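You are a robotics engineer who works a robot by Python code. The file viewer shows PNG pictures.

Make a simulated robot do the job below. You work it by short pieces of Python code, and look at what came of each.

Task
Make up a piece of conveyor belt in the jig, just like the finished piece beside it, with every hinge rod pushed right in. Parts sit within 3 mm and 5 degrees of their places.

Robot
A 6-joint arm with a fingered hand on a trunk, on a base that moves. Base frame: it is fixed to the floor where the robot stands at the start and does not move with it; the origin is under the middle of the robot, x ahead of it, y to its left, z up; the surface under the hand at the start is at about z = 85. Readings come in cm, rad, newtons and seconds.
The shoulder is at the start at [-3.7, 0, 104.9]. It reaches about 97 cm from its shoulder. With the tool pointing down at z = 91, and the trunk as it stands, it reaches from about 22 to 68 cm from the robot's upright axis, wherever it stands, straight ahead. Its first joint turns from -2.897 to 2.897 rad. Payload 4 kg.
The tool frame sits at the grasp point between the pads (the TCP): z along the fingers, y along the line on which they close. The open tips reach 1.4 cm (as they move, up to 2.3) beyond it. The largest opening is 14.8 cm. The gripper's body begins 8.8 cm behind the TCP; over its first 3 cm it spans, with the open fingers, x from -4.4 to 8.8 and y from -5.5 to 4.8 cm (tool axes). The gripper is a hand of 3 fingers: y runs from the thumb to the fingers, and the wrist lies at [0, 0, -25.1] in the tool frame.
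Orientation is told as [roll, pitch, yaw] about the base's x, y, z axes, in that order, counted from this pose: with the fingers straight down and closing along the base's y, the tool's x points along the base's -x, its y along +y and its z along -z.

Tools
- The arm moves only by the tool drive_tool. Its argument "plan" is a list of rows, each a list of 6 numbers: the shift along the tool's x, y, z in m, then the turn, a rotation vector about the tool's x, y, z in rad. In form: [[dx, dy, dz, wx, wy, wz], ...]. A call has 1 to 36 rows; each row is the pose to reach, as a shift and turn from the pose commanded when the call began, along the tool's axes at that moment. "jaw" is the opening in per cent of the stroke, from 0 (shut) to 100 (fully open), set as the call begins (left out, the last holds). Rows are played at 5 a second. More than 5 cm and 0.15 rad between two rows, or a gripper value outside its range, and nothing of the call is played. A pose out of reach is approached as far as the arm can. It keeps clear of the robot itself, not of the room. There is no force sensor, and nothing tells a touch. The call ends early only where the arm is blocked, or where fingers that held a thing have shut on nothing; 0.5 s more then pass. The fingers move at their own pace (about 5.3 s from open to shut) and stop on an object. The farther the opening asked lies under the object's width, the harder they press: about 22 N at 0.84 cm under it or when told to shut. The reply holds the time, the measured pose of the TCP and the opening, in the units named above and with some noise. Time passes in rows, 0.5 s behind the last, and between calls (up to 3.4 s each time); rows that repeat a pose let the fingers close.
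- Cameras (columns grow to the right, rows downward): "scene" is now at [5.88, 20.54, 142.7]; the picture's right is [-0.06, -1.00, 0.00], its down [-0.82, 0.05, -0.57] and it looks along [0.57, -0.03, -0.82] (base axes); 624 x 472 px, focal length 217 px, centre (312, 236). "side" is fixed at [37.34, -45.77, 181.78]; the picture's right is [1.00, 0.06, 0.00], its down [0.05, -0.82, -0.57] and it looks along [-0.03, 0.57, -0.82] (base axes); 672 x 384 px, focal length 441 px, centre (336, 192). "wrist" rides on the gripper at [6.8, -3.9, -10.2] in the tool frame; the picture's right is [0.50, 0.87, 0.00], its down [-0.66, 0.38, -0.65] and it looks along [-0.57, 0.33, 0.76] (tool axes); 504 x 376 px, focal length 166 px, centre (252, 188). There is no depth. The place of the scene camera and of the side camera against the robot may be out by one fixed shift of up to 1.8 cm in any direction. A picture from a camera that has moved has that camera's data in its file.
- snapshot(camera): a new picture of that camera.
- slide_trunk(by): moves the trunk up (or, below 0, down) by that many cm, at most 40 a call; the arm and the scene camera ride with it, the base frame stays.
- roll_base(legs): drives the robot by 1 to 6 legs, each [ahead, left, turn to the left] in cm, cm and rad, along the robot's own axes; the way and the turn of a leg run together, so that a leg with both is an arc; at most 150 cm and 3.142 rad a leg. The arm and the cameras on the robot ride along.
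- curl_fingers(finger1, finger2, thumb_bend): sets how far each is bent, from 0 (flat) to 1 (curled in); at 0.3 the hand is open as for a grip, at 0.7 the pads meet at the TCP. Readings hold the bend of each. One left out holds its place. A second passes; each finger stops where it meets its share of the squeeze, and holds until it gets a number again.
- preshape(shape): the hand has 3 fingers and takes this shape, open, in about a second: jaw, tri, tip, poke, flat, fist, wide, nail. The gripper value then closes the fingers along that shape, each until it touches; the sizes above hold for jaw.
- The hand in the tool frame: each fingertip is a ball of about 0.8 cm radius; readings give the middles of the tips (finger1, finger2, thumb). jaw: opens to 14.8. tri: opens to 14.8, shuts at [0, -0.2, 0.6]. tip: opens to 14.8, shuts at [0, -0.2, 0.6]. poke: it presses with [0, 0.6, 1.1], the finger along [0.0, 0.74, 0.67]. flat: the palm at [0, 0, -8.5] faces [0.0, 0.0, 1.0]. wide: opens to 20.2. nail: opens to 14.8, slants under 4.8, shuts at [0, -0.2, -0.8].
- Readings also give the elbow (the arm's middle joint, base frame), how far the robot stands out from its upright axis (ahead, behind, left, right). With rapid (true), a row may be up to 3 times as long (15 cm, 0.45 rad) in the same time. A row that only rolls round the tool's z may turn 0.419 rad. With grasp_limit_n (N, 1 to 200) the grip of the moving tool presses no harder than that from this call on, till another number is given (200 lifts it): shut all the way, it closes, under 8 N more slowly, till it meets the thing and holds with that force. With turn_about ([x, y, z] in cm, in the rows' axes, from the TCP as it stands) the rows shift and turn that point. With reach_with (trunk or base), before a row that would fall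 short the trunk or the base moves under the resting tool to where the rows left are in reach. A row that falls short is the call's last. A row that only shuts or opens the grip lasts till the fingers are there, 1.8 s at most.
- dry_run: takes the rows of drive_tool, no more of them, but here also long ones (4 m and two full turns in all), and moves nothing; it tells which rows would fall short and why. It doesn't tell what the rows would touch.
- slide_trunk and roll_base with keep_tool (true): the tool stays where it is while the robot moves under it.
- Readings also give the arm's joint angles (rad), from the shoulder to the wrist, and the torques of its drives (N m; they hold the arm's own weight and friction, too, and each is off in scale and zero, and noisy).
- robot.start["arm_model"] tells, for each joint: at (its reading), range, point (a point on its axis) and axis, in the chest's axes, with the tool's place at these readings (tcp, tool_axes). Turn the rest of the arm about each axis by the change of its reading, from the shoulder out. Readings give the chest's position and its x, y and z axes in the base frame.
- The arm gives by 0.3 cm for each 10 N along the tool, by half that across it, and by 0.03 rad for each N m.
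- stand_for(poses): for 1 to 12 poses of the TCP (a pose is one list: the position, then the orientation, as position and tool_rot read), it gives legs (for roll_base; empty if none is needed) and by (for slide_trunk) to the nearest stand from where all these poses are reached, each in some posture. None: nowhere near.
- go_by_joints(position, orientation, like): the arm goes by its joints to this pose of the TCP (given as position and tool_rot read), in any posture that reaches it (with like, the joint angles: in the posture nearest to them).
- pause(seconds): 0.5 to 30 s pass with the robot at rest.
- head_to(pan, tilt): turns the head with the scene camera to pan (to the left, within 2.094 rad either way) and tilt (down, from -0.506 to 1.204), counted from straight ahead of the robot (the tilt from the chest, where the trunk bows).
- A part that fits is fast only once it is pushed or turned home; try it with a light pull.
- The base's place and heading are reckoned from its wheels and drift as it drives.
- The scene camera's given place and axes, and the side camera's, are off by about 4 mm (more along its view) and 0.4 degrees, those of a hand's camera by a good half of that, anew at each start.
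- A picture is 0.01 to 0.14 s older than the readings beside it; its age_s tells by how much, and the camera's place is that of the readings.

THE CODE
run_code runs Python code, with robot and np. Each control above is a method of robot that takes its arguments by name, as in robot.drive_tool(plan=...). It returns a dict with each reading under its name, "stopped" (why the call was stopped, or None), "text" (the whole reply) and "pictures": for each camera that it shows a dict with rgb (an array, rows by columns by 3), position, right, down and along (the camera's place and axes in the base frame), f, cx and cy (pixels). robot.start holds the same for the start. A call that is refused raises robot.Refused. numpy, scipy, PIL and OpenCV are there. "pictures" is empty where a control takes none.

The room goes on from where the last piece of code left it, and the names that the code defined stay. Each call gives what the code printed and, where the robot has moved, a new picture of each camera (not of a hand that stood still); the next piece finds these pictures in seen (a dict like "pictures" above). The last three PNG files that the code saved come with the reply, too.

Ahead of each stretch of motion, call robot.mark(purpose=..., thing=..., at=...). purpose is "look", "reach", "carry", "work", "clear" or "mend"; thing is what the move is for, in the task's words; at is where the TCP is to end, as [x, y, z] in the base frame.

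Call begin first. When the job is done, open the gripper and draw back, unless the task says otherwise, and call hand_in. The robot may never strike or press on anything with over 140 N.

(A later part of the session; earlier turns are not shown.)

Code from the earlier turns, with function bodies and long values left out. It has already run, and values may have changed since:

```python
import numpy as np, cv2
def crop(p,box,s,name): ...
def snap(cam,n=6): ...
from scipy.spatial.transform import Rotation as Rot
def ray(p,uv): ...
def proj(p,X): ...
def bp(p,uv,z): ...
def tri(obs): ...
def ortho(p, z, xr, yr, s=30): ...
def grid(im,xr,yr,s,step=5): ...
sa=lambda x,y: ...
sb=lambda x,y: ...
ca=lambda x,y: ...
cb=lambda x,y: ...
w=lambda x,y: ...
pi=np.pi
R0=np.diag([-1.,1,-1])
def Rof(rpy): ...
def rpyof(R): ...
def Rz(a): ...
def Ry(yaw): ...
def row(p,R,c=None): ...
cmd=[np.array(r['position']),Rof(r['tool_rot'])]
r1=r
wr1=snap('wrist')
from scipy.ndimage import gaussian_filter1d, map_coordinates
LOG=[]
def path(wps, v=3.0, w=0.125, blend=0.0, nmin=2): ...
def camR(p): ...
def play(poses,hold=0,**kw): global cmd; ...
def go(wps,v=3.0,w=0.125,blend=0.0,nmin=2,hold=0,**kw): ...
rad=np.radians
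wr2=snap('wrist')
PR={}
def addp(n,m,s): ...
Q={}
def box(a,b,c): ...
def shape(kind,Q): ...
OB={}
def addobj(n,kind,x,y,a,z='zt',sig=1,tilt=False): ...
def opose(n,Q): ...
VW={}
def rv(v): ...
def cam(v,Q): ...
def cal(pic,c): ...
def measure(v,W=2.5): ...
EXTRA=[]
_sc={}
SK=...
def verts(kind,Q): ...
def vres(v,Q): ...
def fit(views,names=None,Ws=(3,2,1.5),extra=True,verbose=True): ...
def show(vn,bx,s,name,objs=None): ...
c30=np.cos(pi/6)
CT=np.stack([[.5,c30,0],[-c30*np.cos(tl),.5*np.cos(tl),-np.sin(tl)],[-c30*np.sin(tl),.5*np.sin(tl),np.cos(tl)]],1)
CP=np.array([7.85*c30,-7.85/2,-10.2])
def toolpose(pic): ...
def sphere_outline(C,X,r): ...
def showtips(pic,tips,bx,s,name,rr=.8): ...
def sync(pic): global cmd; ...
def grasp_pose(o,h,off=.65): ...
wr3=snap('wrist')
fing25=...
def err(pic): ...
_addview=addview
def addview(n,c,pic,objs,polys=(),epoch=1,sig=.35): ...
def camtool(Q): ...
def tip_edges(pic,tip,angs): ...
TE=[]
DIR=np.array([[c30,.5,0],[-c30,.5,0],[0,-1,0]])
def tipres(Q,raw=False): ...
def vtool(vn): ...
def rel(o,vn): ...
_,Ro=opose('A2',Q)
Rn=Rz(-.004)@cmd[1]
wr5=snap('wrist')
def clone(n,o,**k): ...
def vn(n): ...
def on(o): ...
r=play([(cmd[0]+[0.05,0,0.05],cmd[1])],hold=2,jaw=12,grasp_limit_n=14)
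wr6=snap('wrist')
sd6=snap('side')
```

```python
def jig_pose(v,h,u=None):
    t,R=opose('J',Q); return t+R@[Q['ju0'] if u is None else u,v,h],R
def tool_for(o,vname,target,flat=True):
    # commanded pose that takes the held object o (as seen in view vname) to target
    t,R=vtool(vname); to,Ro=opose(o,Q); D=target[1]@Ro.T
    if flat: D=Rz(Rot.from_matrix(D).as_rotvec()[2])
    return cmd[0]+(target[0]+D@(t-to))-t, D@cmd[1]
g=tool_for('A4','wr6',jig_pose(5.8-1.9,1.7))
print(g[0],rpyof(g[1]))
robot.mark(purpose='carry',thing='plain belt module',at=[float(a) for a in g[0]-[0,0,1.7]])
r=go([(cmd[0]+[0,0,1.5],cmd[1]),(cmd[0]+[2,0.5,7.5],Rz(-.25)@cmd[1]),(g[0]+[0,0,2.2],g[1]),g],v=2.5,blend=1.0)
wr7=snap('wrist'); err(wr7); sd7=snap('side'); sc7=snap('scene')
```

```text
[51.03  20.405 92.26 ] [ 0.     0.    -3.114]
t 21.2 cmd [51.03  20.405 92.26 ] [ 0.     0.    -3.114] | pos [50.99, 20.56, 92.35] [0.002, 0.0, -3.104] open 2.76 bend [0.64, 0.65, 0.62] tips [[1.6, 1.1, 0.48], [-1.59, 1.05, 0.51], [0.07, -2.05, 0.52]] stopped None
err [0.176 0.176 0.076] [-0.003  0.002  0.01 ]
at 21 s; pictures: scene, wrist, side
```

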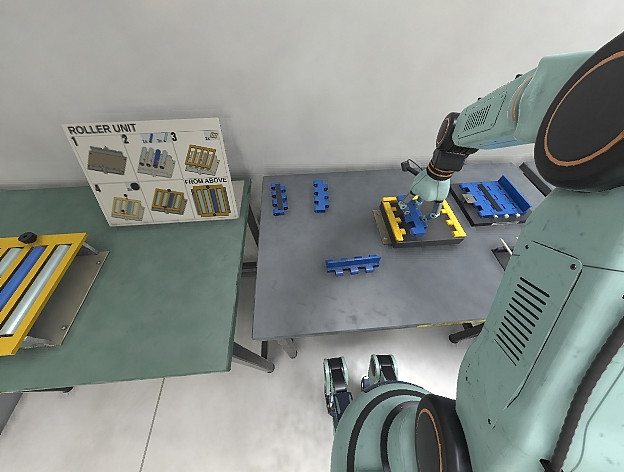

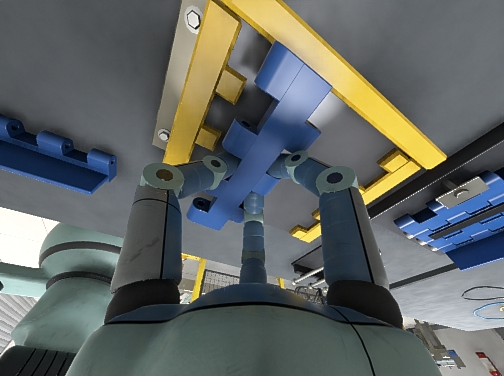

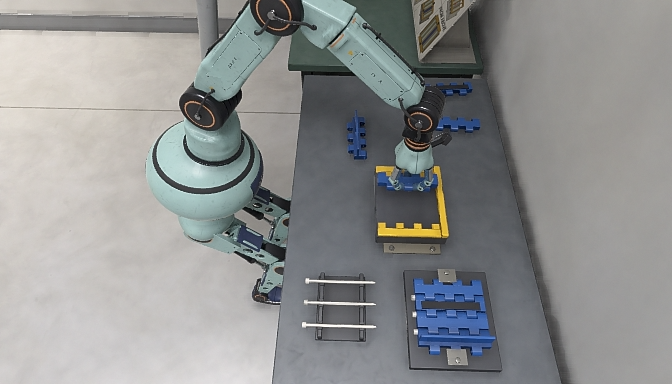

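```python
fingG=[[(138,160),(195,156),(220,146),(244,152),(243,175),(218,194),(186,202),(186,300),(100,320)],[(240,186),(268,186),(270,290),(238,290)],[(263,160),(282,147),(310,146),(362,162),(402,320),(322,300),(315,199),(264,180)]]
def addheld(n,o,v0,pic):
    t0,R0_=vtool(v0); to,Ro=opose(o,Q); t1,R1=toolpose(pic); D=R1@R0_.T; t=t1+D@(to-t0); e=Rot.from_matrix(D@Ro).as_euler('xyz')
    addobj(n,OB[o][0],t[0],t[1],e[2],z=t[2],tilt=True); Q[n+'rx'],Q[n+'ry']=e[:2]
def injig(o):
    t,R=opose('J',Q); to,Ro=opose(o,Q); print(o,'in jig',R.T@(to-t),Rot.from_matrix(R.T@Ro).as_rotvec(),'u0',round(Q['ju0'],3))
addheld('A5','A4','wr6',wr7)
addview('wr7','w',wr7,['A5','J','F'],fingG)
fit(['wr7'],vn('wr7')+on('A5'),Ws=(5,3,2),extra=False)
ALL=['wr0','wr1','wr2','sc0','sc2','sd1','wr3','sd3','wr4','wr7']
fit(ALL,Ws=(2.5,1.5))
injig('A5'); rel('A5','wr7'); print(vtool('wr7')[0]-cmd[0])
show('wr7',(140,0,460,260),5,'a.png')
```

```text
wr7 [('A5', 92, 0.39), ('J', 255, 0.57), ('F', 91, 0.45)]
A5x=51.211(0.015)  A5y=20.932(0.015)  A5a=0.023(0.001)  A5z=90.704(0.023)  A5rx=-0.029(0.010)  A5ry=0.010(0.003)
wr0 [('A', 103, 0.38), ('F', 59, 0.2), ('J', 87, 0.15)]
wr1 [('A', 103, 0.38), ('F', 59, 0.28), ('J', 87, 0.17)]
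wr2 [('A', 145, 0.38), ('J', 216, 0.17)]
sc0 [('A', 47, 0.53), ('B', 14, 0.11), ('G', 15, 0.19), ('F', 35, 0.15), ('J', 57, 0.2)]
sc2 [('A', 22, 0.19), ('B', 14, 0.13), ('G', 15, 0.17), ('F', 42, 0.2), ('J', 115, 0.18)]
sd1 [('A', 38, 0.15), ('B', 39, 0.15), ('G', 34, 0.27), ('F', 23, 0.23), ('J', 168, 0.21)]
wr3 [('A2', 72, 0.18), ('J', 126, 0.28)]
sd3 [('A2', 31, 0.17), ('F', 23, 0.23), ('B', 39, 0.14), ('G', 34, 0.26)]
wr4 [('A2', 152, 0.25), ('J', 86, 0.31)]
wr7 [('A5', 89, 0.27), ('J', 257, 0.35), ('F', 90, 0.4)]
wp0=-0.024(0.019)  wr0=0.0004(0.0011)  wp1=-0.043(0.023)  wr1=-0.0025(0.0011)  wp2=-0.019(0.049)  wr2=-0.0041(0.0011)  wbiasb=-0.025(0.064)  wbiasy=0.163(0.063)  cp0=0.810(0.133)  cr0=-0.0002(0.0019)  cp1=0.806(0.134)  cr1=-0.0033(0.0019)  cp2=-0.096(0.129)  cr2=0.0003(0.0016)  cbiasb=-0.021(0.042)  cbiasy=0.132(0.052)  sp0=-0.445(0.251)  sr0=0.0030(0.0016)  sp1=0.517(0.192)  sr1=-0.0010(0.0022)  sp2=-0.376(0.225)  sr2=-0.0013(0.0015)  sbiasb=-0.075(0.040)  sbiasy=0.081(0.070)  q=2.174(0.006)  kw=2.026(0.019)  hp=1.925(0.016)  T=1.519(0.033)  bh=1.035(0.010)  hl=7.572(0.018)  fw=0.328(0.027)  fh=4.405(0.031)  zt=84.981(0.065)  jtf=1.530(0.015)  jhf=1.188(0.018)  jcf=0.322(0.122)  jVi=8.507(0.023)  jVo=10.515(0.025)  jhe=0.674(0.025)  jLw=15.229(0.040)  jtw=2.042(0.037)  jVt=6.966(0.019)  jht=0.677(0.044)  jct=0.203(0.082)  ju0=-7.771(0.023)  ox=0.154(0.080)  oy=0.064(0.094)  oa=0.0028(0.0013)  Ax=28.983(0.036)  Ay=17.072(0.039)  Aa=1.519(0.002)  Bx=66.523(0.094)  By=47.575(0.084)  Ba=-0.025(0.004)  Gx=66.090(0.109)  Gy=62.793(0.107)  Ga=0.120(0.005)  Fx=37.737(0.050)  Fy=40.529(0.054)  Fa=-1.499(0.002)  Jx=58.814(0.060)  Jy=17.197(0.050)  Ja=0.030(0.002)  Jz=88.953(0.061)  A2x=30.833(0.039)  A2y=9.018(0.045)  A2a=1.515(0.002)  rt=0.878(0.010)  A3x=30.870(1.000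)  A3y=8.950(1.000)  A3a=1.515(0.100)  A4x=30.902(1.000)  A4y=8.919(1.000)  A4a=1.513(0.100)  A4z=84.910(1.000)  A4rx=0.000(0.100)  A4ry=-0.000(0.100)  A5x=51.155(0.052)  A5y=20.972(0.046)  A5a=0.024(0.002)  A5z=90.777(0.074)  A5rx=-0.026(0.011)  A5ry=0.010(0.003)
A5 in jig [-7.542  4.004  1.824] [-0.026  0.01  -0.006] u0 -7.771
tcp in A5 [ 0.098 -0.508  1.572] rot [ 0.023 -0.008  0.012]
[0.249 0.103 0.101]
at 21 s; pictures: a.png
```

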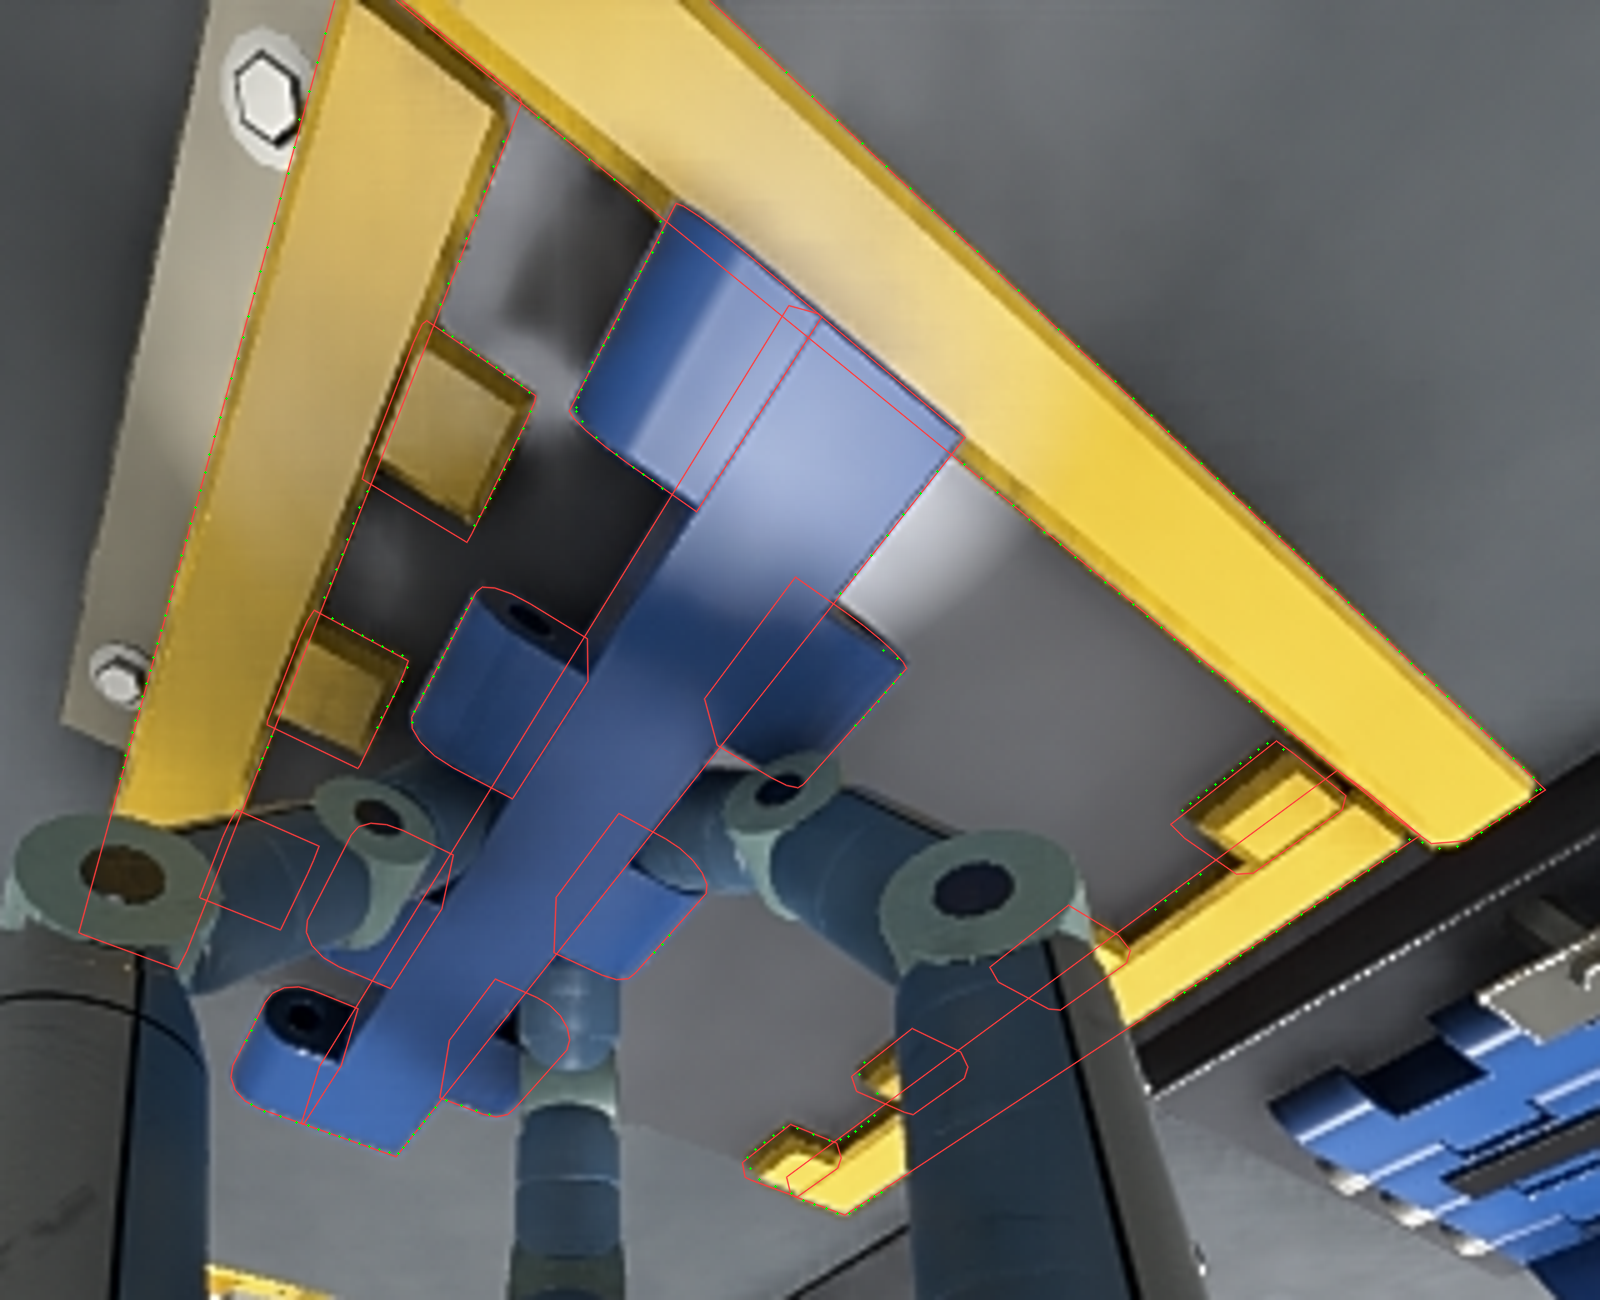

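```python
_shape=shape
def shape(kind,Q):
    if kind!='j': return _shape(kind,Q)
    g=lambda k:Q['j'+k]; e=g('cf')
    out=[np.r_[box((0,g('tf')),(-g('Vo'),g('Vo')),(0,g('hf')-e)),box((e,g('tf')-e),(-g('Vo')+e,g('Vo')-e),(g('hf'),))]]
    e=g('ce')
    for sg in (1,-1):
        out.append(np.r_[box((-g('Lw'),0),(sg*g('Vi'),sg*g('Vo')),(0,g('he')-e)),box((-g('Lw')+e,0),(sg*(g('Vi')+e),sg*(g('Vo')-e)),(g('he'),))])
    for i in range(7):
        sg=-1 if i%2==0 else 1; u=g('u0')+(i-3)*Q['q']; h=g('tw')/2; c=g('ct'); vv=(sg*g('Vt'),sg*(g('Vi')+.1))
        out.append(np.r_[box((u-h,u+h),vv,(0,g('ht')-c)),box((u-h+c,u+h-c),(vv[0]+sg*c,vv[1]),(g('ht'),))])
    return out
addp('jce',.15,.1); PR['jcf']=(.2,.1); Q['jcf']=.2; SK['j']+=('jce',); _sc.clear()
def fitall(views,Ws=(2.5,1.5),verbose=True):
    objs={o for n in views for o in VW[n]['objs']}; dead=set()
    for o in OB:
        if o not in objs: dead|=set(on(o))
    for n in VW:
        if n not in views: dead|=set(vn(n))
    return fit(views,[k for k in PR if k not in dead],Ws,verbose=verbose)
fitall(ALL); injig('A5')
g=tool_for('A5','wr7',jig_pose(3.85,0.04,u=-7.74)); print(g[0]-cmd[0])
r=go([(g[0]+[0,0,1.3],g[1]),g],v=.7)
wr8=snap('wrist'); err(wr8)
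addheld('A6','A5','wr7',wr8); addview('wr8','w',wr8,['A6','J','F'],fingG)
fit(['wr8'],vn('wr8')+on('A6'),Ws=(4,3,1.5),extra=False); injig('A6'); rel('A6','wr8')
```

```text
wr0 [('A', 103, 0.38), ('F', 59, 0.19), ('J', 84, 0.14)]
wr1 [('A', 103, 0.37), ('F', 59, 0.28), ('J', 84, 0.15)]
wr2 [('A', 145, 0.37), ('J', 217, 0.18)]
sc0 [('A', 47, 0.52), ('B', 14, 0.1), ('G', 15, 0.19), ('F', 34, 0.15), ('J', 57, 0.18)]
sc2 [('A', 22, 0.19), ('B', 14, 0.14), ('G', 15, 0.17), ('F', 42, 0.2), ('J', 116, 0.18)]
sd1 [('A', 38, 0.14), ('B', 39, 0.15), ('G', 34, 0.26), ('F', 23, 0.23), ('J', 174, 0.21)]
wr3 [('A2', 72, 0.18), ('J', 127, 0.26)]
sd3 [('A2', 32, 0.17), ('F', 23, 0.23), ('B', 39, 0.14), ('G', 34, 0.26)]
wr4 [('A2', 153, 0.28), ('J', 87, 0.26)]
wr7 [('A5', 89, 0.27), ('J', 261, 0.34), ('F', 91, 0.4)]
wp0=-0.031(0.019)  wr0=0.0003(0.0011)  wp1=-0.044(0.023)  wr1=-0.0020(0.0011)  wp2=-0.023(0.049)  wr2=-0.0039(0.0011)  wbiasb=-0.040(0.063)  wbiasy=0.233(0.064)  cp0=0.818(0.132)  cr0=-0.0009(0.0019)  cp1=0.765(0.135)  cr1=-0.0035(0.0019)  cp2=-0.096(0.128)  cr2=0.0006(0.0016)  cbiasb=-0.031(0.042)  cbiasy=0.214(0.055)  sp0=-0.381(0.251)  sr0=0.0034(0.0016)  sp1=0.557(0.189)  sr1=-0.0015(0.0022)  sp2=-0.380(0.225)  sr2=-0.0010(0.0015)  sbiasb=-0.083(0.039)  sbiasy=0.143(0.068)  q=2.174(0.006)  kw=2.028(0.019)  hp=1.925(0.016)  T=1.525(0.033)  bh=1.035(0.010)  hl=7.574(0.018)  fw=0.329(0.026)  fh=4.411(0.031)  zt=84.976(0.065)  jtf=1.544(0.016)  jhf=1.225(0.021)  jcf=0.168(0.048)  jVi=8.516(0.022)  jVo=10.518(0.025)  jhe=0.743(0.064)  jLw=15.243(0.041)  jtw=2.041(0.037)  jVt=6.956(0.019)  jht=0.722(0.039)  jct=0.318(0.054)  ju0=-7.776(0.023)  ox=0.155(0.080)  oy=0.049(0.094)  oa=0.0030(0.0013)  Ax=28.980(0.036)  Ay=17.072(0.039)  Aa=1.519(0.002)  Bx=66.513(0.094)  By=47.570(0.084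)  Ba=-0.025(0.004)  Gx=66.083(0.109)  Gy=62.790(0.107)  Ga=0.120(0.005)  Fx=37.734(0.049)  Fy=40.535(0.054)  Fa=-1.499(0.002)  Jx=58.815(0.060)  Jy=17.196(0.050)  Ja=0.030(0.002)  Jz=88.980(0.062)  A2x=30.838(0.039)  A2y=9.025(0.045)  A2a=1.516(0.002)  rt=0.878(0.010)  A5x=51.152(0.052)  A5y=20.970(0.046)  A5a=0.024(0.002)  A5z=90.771(0.073)  A5rx=-0.027(0.011)  A5ry=0.010(0.003)  jce=0.231(0.074)
A5 in jig [-7.547  4.001  1.792] [-0.027  0.01  -0.006] u0 -7.776
[-0.185 -0.156 -1.752]
t 22.6 cmd [50.845 20.25  90.508] [ 0.     0.    -3.109] | pos [50.87, 20.34, 90.49] [0.002, 0.0, -3.104] open 2.75 bend [0.64, 0.64, 0.62] tips [[1.6, 1.1, 0.48], [-1.59, 1.05, 0.51], [0.07, -2.05, 0.52]] stopped None
err [ 0.015  0.023 -0.078] [-0.    -0.     0.006]
wr8 [('A6', 92, 0.28), ('J', 255, 0.33), ('F', 71, 0.48)]
A6x=50.988(0.015)  A6y=20.721(0.015)  A6a=0.020(0.002)  A6z=88.941(0.022)  A6rx=-0.010(0.010)  A6ry=0.002(0.003)
A6 in jig [-7.719  3.757 -0.039] [-0.01   0.002 -0.01 ] u0 -7.776
tcp in A6 [ 0.11  -0.451  1.596] rot [ 0.008 -0.004  0.019]
at 23 s; pictures: scene, wrist, side
```

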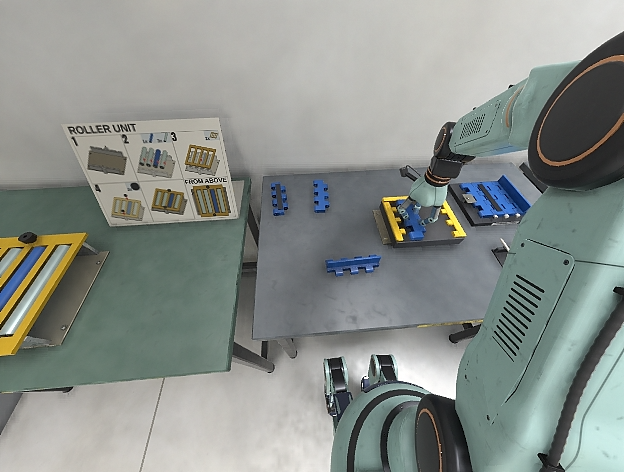

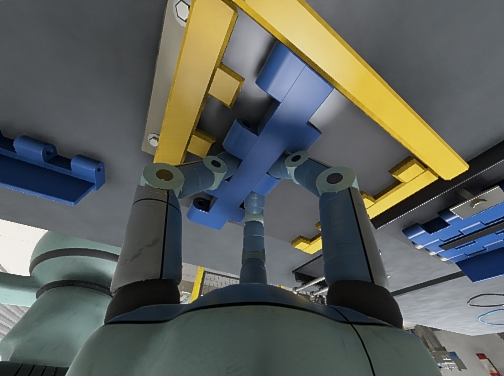

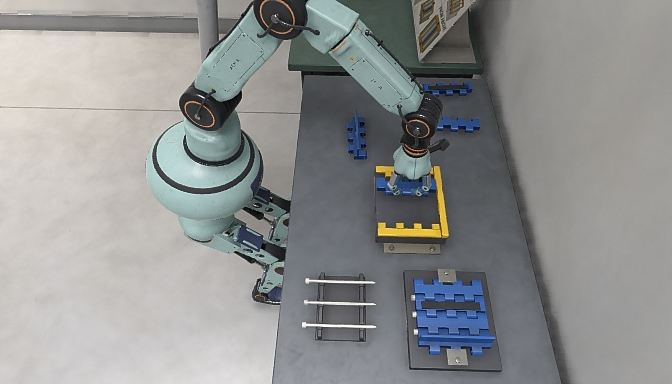

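```python
_,RJ=opose('J',Q)
robot.mark(purpose='work',thing='plain belt module',at=[float(a) for a in cmd[0]+RJ@[0,2,0.3]])
r=robot.curl_fingers(finger1=.622,finger2=.622,thumb_bend=.603); print(r['bend'],r['fingertips'],r['position'],r['stopped'])
def tilted(a,shift=(0,0,0),c=None):
    c=c or cmd; piv=c[0]+c[1]@[0,1.15,.55]; D=Rot.from_rotvec(RJ[:,0]*a).as_matrix()
    return piv+D@(c[0]-piv)+RJ@np.array(shift,float), D@c[1]
flatR=cmd[1].copy()
r=go([tilted(rad(16),(0,0,.05))],w=.1)
wr9=snap('wrist'); err(wr9)
clone('A7','A6',z='Jz')
addview('wr9','w',wr9,['A7','J','F'],fingG+fing25)
fit(['wr9'],vn('wr9')+on('A7'),Ws=(4,3,1.5),extra=False); injig('A7')
def tipsin(vname,r,o='J'):
    t,R=vtool(vname); to,Ro=opose(o,Q); print('tips in',o,(np.array(r['fingertips'])@R.T+t-to)@Ro)
tipsin('wr9',r,'A7'); rel('J','wr9')
show('wr9',(140,0,460,260),4,'a.png')
```

```text
[0.61, 0.61, 0.59] [[2.0, 1.52, 0.53], [-1.95, 1.5, 0.5], [0.04, -2.46, 0.47]] [50.92, 20.25, 90.69] None
t 25.0 cmd [50.851 20.053 90.854] [-0.279  0.001 -3.109] | pos [50.89, 20.11, 90.9] [-0.279, 0.002, -3.103] open 2.41 bend [0.63, 0.63, 0.6] tips [[1.81, 0.97, 0.57], [-1.75, 0.9, 0.59], [0.03, -2.52, 0.6]] stopped None
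err [0.059 0.027 0.187] [ 0.002 -0.001  0.005]
wr9 [('A7', 92, 0.24), ('J', 241, 0.44), ('F', 124, 0.36)]
A7x=51.069(0.012)  A7y=20.996(0.013)  A7a=0.018(0.002)
A7 in jig [-7.629  4.029  0.   ] [ 0.     0.    -0.012] u0 -7.776
tips in A7 [[ 1.923 -1.776  1.203]
 [-1.638 -1.768  1.192]
 [ 0.079  1.555  2.129]]
tcp in J [-7.545  2.995  2.012] rot [ 0.279 -0.002  0.007]
at 25 s; pictures: scene, wrist, side, a.png
```

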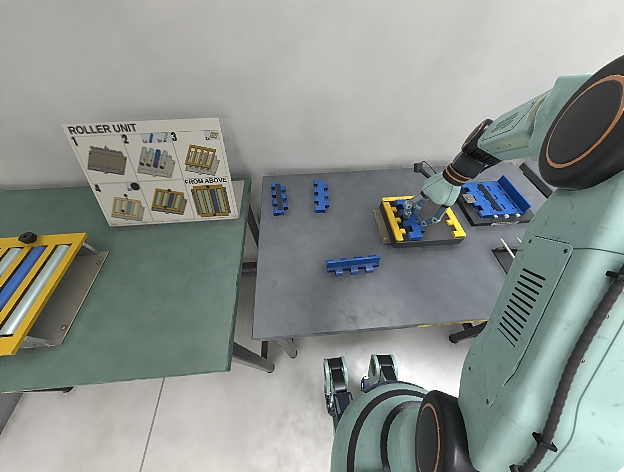

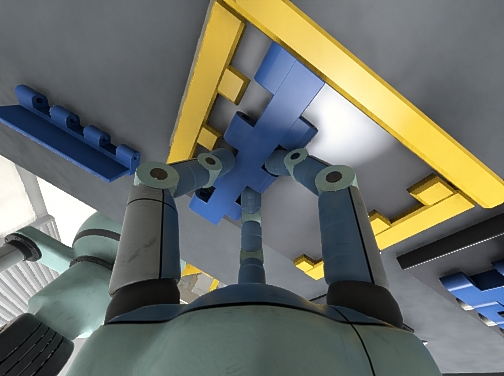

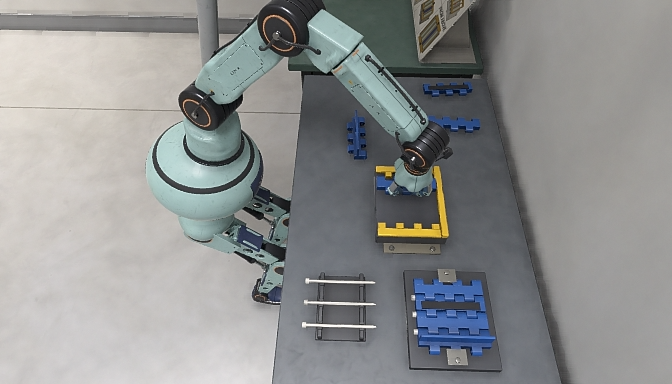

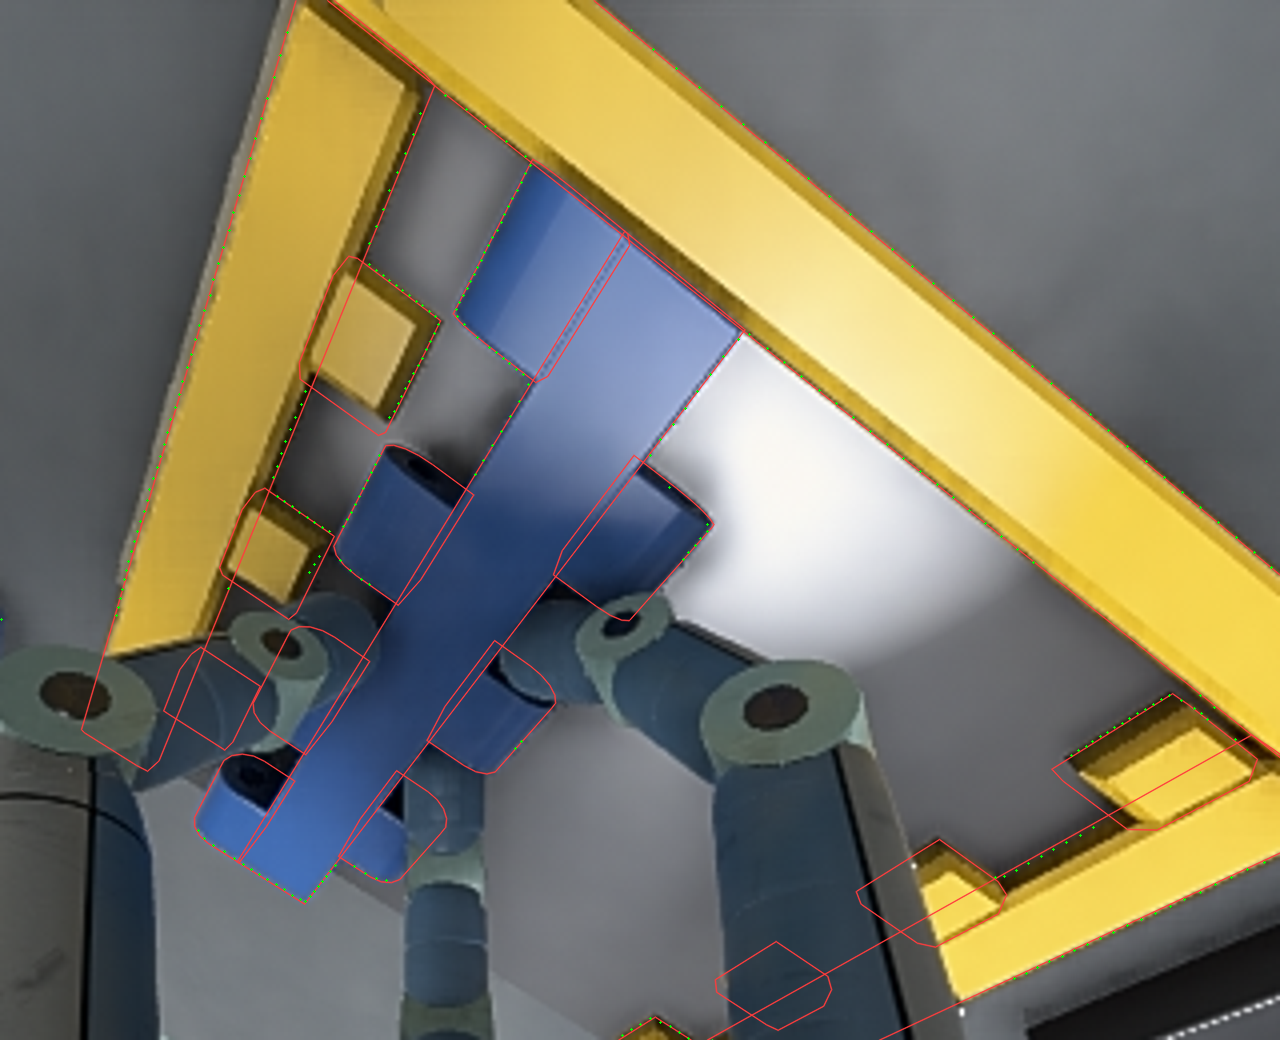

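```python
c0=cmd[0].copy(); R=cmd[1]
r=play([(c0+RJ@np.array(d),R) for d in ([-.22,0,-.1],[-.24,.1,-.1],[-.24,.35,-.1],[-.24,.75,-.1],[-.22,1.2,-.1],[-.2,1.6,-.1],[-.2,1.82,-.1])])
print(r['joint torques'],LOG[-2][1]['joint torques'])
wr10=snap('wrist'); err(wr10)
def addinjig(n,kind,v,u=-7.72):
    t,R=jig_pose(v,0,u); addobj(n,kind,t[0],t[1],Q['Ja'],z='Jz')
addinjig('A8','p',5.8)
addview('wr10','w',wr10,['A8','J','F'],fingG+fing25)
fit(['wr10'],vn('wr10')+on('A8'),Ws=(4,3,1.5),extra=False); injig('A8')
tipsin('wr10',r,'A8'); rel('J','wr10')
show('wr10',(140,0,460,260),4,'a.png')
```

```text
t 26.9 cmd [50.596 21.867 90.754] [-0.279  0.001 -3.109] | pos [50.77, 21.75, 90.84] [-0.277, 0.002, -3.103] open 2.49 bend [0.64, 0.61, 0.6] tips [[1.79, 1.02, 0.42], [-1.97, 1.43, 0.57], [0.0, -2.49, 0.47]] stopped None
[0.97, -16.43, 0.39, -4.79, 0.42, 0.35, -0.09] [1.57, -18.81, 0.32, -5.84, 0.43, 0.11, -0.05]
err [0.146 0.065 0.199] [-0.005 -0.     0.005]
wr10 [('A8', 46, 0.27), ('J', 208, 0.43), ('F', 121, 0.31)]
A8x=50.621(0.006)  A8y=22.662(0.015)  A8a=0.030(0.002)
A8 in jig [-8.027  5.708  0.   ] [ 0.  0. -0.] u0 -7.776
tips in A8 [[ 2.041 -1.727  1.292]
 [-1.717 -2.106  1.033]
 [ 0.226  1.653  2.194]]
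tcp in J [-7.784  4.837  1.971] rot [ 0.275 -0.     0.007]
at 27 s; pictures: scene, wrist, side, a.png
```

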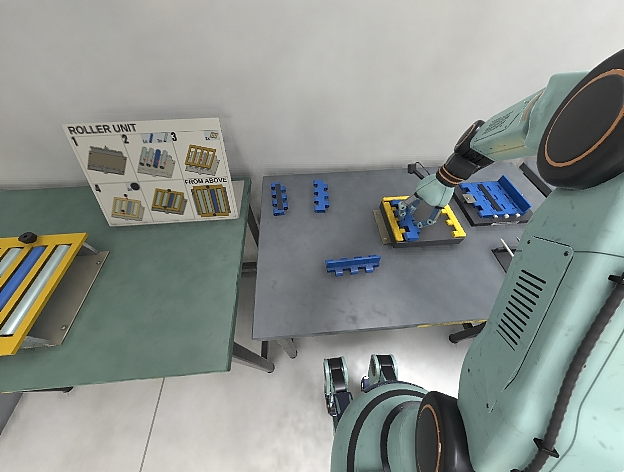

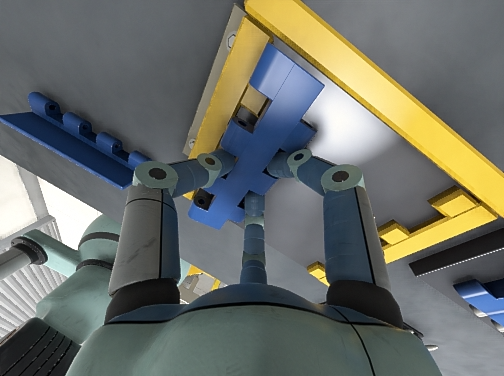

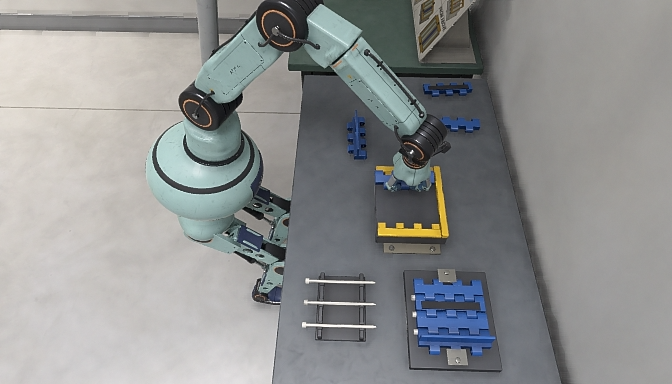

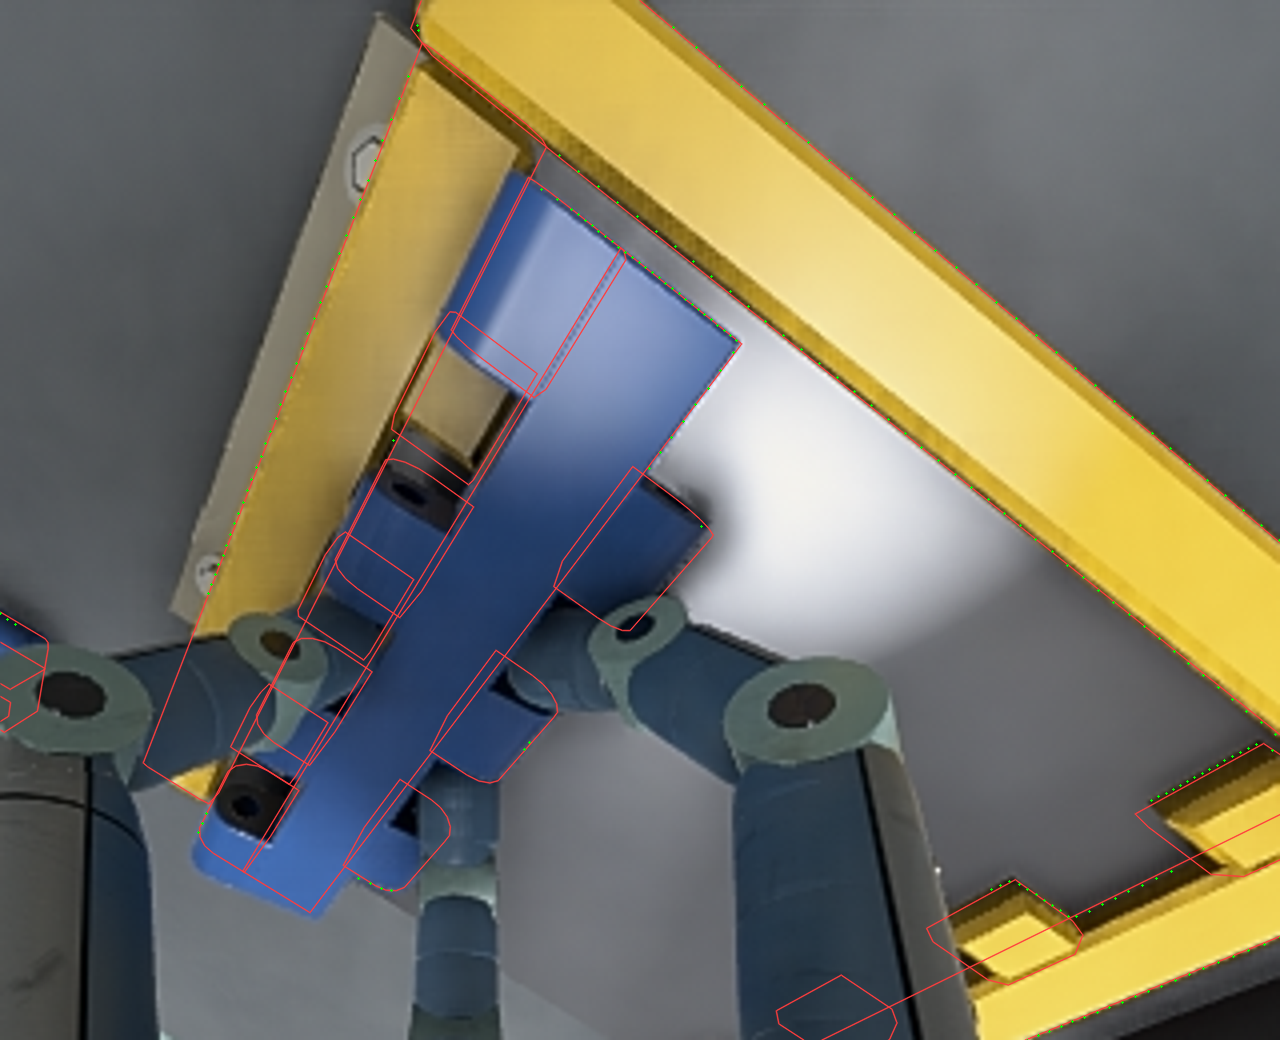

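```python
def measure(v,W=2.5):
    C=cam(v,Q); H,Wd=v['mask'].shape; res=[]; hulls={}
    UU={c:np.zeros((H*4,Wd*4),np.uint8) for c in 'by'}
    for o in v['objs']:
        t,R=opose(o,Q); off=0; hs=[]; U=UU['y' if OB[o][0]=='j' else 'b']
        for V in shape(OB[o][0],Q):
            X=V@R.T+t
            if ((X-C['position'])@C['along']).min()>1:
                uv=proj(C,X); h=cv2.convexHull(uv.astype(np.float32),returnPoints=False)[:,0]
                cv2.fillConvexPoly(U,np.int32(np.round((uv[h]*4-.5)*16)),1,shift=4); hs.append((X,uv,h,off))
            off+=len(V)
        hulls[o]=hs
    for o in v['objs']:
        if o in v.get('skip',()): continue
        col='y' if OB[o][0]=='j' else 'b'; I=[];J=[];TT=[];N=[];P=[]; U=UU['b'] if col=='b' else UU['b']|UU['y']
        for X,uv,h,off in hulls[o]:
            cen=uv[h].mean(0)
            for i,j in zip(h,np.roll(h,-1)):
                d=uv[j]-uv[i]; l=np.linalg.norm(d)
                if l<1.5: continue
                n=np.array([d[1],-d[0]])/l
                if n@(uv[i]-cen)<0:n=-n
                k=int(min(60,max(1,(l-2)/2))); ts=np.array([.5]) if k==1 else np.linspace(1.5/l,1-1.5/l,k)
                P.append(proj(C,X[i]+ts[:,None]*(X[j]-X[i]))); I+=[i+off]*k;J+=[j+off]*k;TT+=list(ts);N+=[n]*k
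        if not P: continue
        P=np.concatenate(P);I,J,TT,N=map(np.array,(I,J,TT,N))
        ok=(P[:,0]>5)&(P[:,0]<Wd-5)&(P[:,1]>5)&(P[:,1]<H-5); P,I,J,TT,N=[a[ok] for a in (P,I,J,TT,N)]
        if not len(P): continue
        ok=np.ones(len(P),bool); Tg=np.c_[-N[:,1],N[:,0]]
        for d,e in ((.6,0),(1.5,0),(2.5,0),(1.5,1),(1.5,-1)):
            a=((P+d*N+e*Tg)*4).astype(int); ok&=U[a[:,1],a[:,0]]==0
        if col=='y': a=((P-1.5*N)*4).astype(int); ok&=UU['b'][a[:,1],a[:,0]]==0
        for d in (-2,0,2):
            a=(P+d*N).astype(int); ok&=v['mask'][a[:,1],a[:,0]]==0
        P,I,J,TT,N=[a[ok] for a in (P,I,J,TT,N)]
        if not len(P): continue
        ss=np.arange(-W-2,W+2.01,.125); G=P[:,None]+ss[None,:,None]*N[:,None]-.5
        pr=map_coordinates(v['ch'][col],[G[...,1],G[...,0]],order=1,mode='nearest')
        D=np.full(len(P),np.nan)
        for k in range(len(P)):
            f=pr[k]; lo=f[len(ss)//2:].min(); lo=max(lo,-25)
            if lo>28: continue
            cr=np.where((f[:-1]>=lo+18)&(f[1:]<lo+18))[0]; cr=cr[(cr>=12)&(cr<len(ss)-12)]
            if not len(cr): continue
            c=cr[np.argmin(abs(ss[cr]-.4))]
            for it in range(3):
                hi=f[max(c-9,0)]; l2=f[min(c+9,len(ss)-1)]; m=(hi+l2)/2
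                cr=np.where((f[:-1]>=m)&(f[1:]<m))[0]
                if not len(cr): break
                c=cr[np.argmin(abs(cr-c))]
            else:
                if hi-l2>16 and hi>15: D[k]=ss[c]+.125*(f[c]-m)/(f[c]-f[c+1])
        ok=np.abs(np.nan_to_num(D,nan=99))<=W
        if ok.sum(): res.append((o,col,I[ok],J[ok],TT[ok],N[ok],(P+D[:,None]*N)[ok]))
    v['meas']=res
sd10=snap('side');sc10=snap('scene')
clone('A9','A8',z=Q['Jz']+.1,tilt=True); Q['A9rx']=.08
addview('wr10','w',wr10,['A9','J','F'],fingG+fing25)
fit(['wr10'],vn('wr10')+on('A9'),Ws=(4,3,1.5),extra=False); injig('A9')
tipsin('wr10',r,'A9')
show('wr10',(170,20,350,240),6,'a.png')
crop(sc10,(375,175,475,255),12,'b.png')
```

```text
wr10 [('A9', 116, 0.3), ('J', 209, 0.44), ('F', 121, 0.32)]
A9x=50.601(0.008)  A9y=22.804(0.016)  A9a=0.049(0.002)  A9z=89.330(0.021)  A9rx=0.187(0.012)  A9ry=0.002(0.003)
A9 in jig [-8.043  5.851  0.35 ] [0.187 0.004 0.019] u0 -7.776
tips in A9 [[ 2.018 -1.699  1.286]
 [-1.746 -2.049  1.08 ]
 [ 0.269  1.823  1.534]]
at 27 s; pictures: a.png, b.png
```

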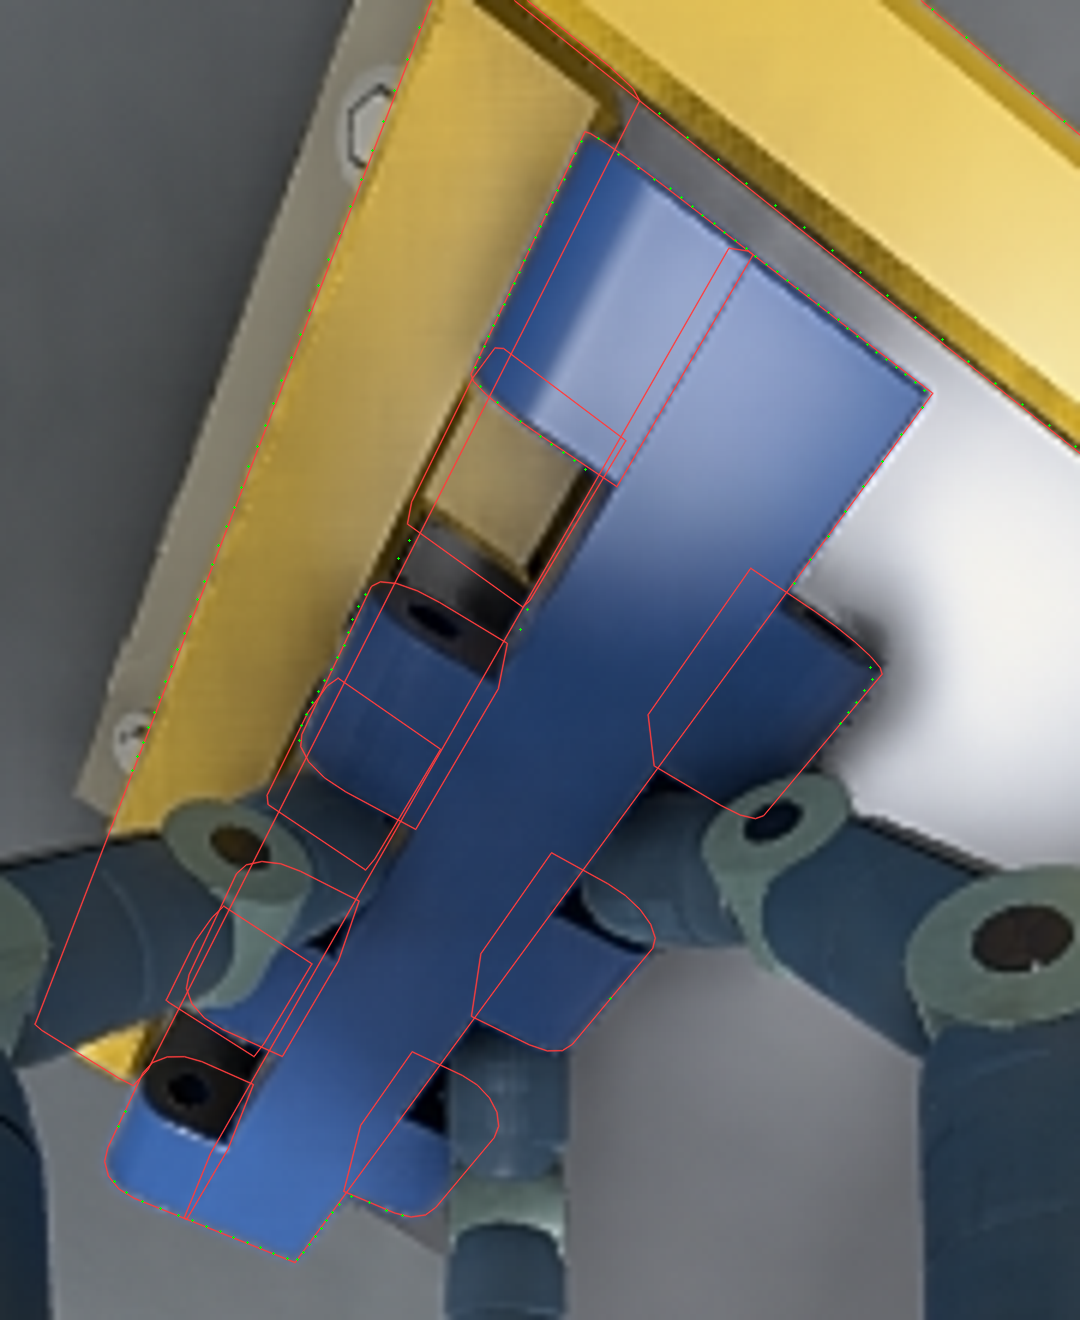

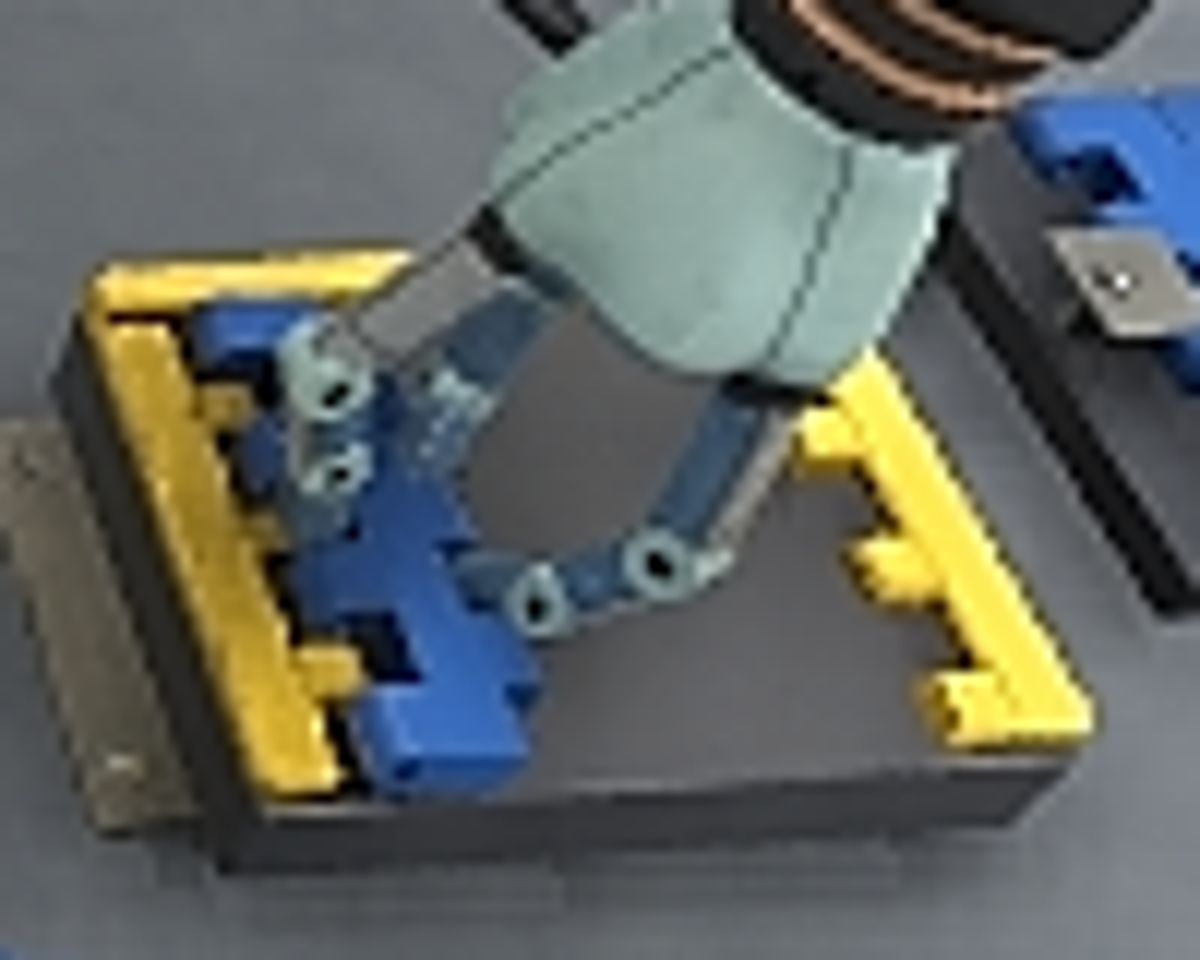

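```python
c0=cmd[0].copy(); R=cmd[1]
robot.mark(purpose='mend',thing='plain belt module',at=[float(a) for a in c0+RJ@[.3,-.12,0]])
r=play([(c0+RJ@np.array(d),R) for d in ([.1,-.05,0],[.2,-.1,0],[.3,-.12,0])])
wr11=snap('wrist'); err(wr11)
def lookfit(vname,pic,o,kind,others,mask,starts,verbose=False):
    best=None
    for (u,v,h,rx) in starts:
        t,_=jig_pose(v,h,u); addobj(o,kind,t[0],t[1],Q['Ja'],z=t[2],tilt=True); Q[o+'rx']=rx
        addview(vname,'w',pic,[o]+others,mask)
        for k in vn(vname): Q[k]=0
        fit([vname],vn(vname)+on(o),Ws=(4,3,1.5),extra=False,verbose=False)
        sc=sum((np.abs(e)<.5).sum() for e in vres(VW[vname],Q)); print('  start',u,v,h,rx,'inliers',sc)
        if best is None or sc>best[0]: best=(sc,{k:Q[k] for k in vn(vname)+on(o)})
    Q.update(best[1]); fit([vname],vn(vname)+on(o),Ws=(1.5,),extra=False); injig(o)
lookfit('wr11',wr11,'A10','p',['J','F'],fingG+fing25,[(-7.75,5.8,0,0),(-7.85,5.85,.35,.18)])
tipsin('wr11',r,'A10'); rel('J','wr11')
show('wr11',(170,20,350,240),6,'a.png')
```

```text
t 27.7 cmd [50.9   21.756 90.754] [-0.279  0.001 -3.109] | pos [50.89, 21.86, 90.88] [-0.279, 0.004, -3.103] open 2.66 bend [0.62, 0.62, 0.61] tips [[1.76, 1.45, 0.56], [-1.9, 1.1, 0.48], [-0.07, -2.25, 0.42]] stopped None
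err [0.073 0.192 0.199] [-0.001 -0.001  0.006]
  start -7.75 5.8 0 0 inliers 337
  start -7.85 5.85 0.35 0.18 inliers 336
wr11 [('A10', 91, 0.33), ('J', 197, 0.41), ('F', 122, 0.37)]
A10x=50.926(0.008)  A10y=22.785(0.015)  A10a=0.039(0.001)  A10z=89.424(0.021)  A10rx=0.204(0.011)  A10ry=0.002(0.003)
A10 in jig [-7.718  5.822  0.445] [0.204 0.003 0.009] u0 -7.776
tips in A10 [[ 1.895 -2.039  1.06 ]
 [-1.765 -1.693  1.147]
 [ 0.066  1.642  1.461]]
tcp in J [-7.573  4.857  1.996] rot [ 0.277 -0.001  0.008]
at 28 s; pictures: scene, wrist, side, a.png
```

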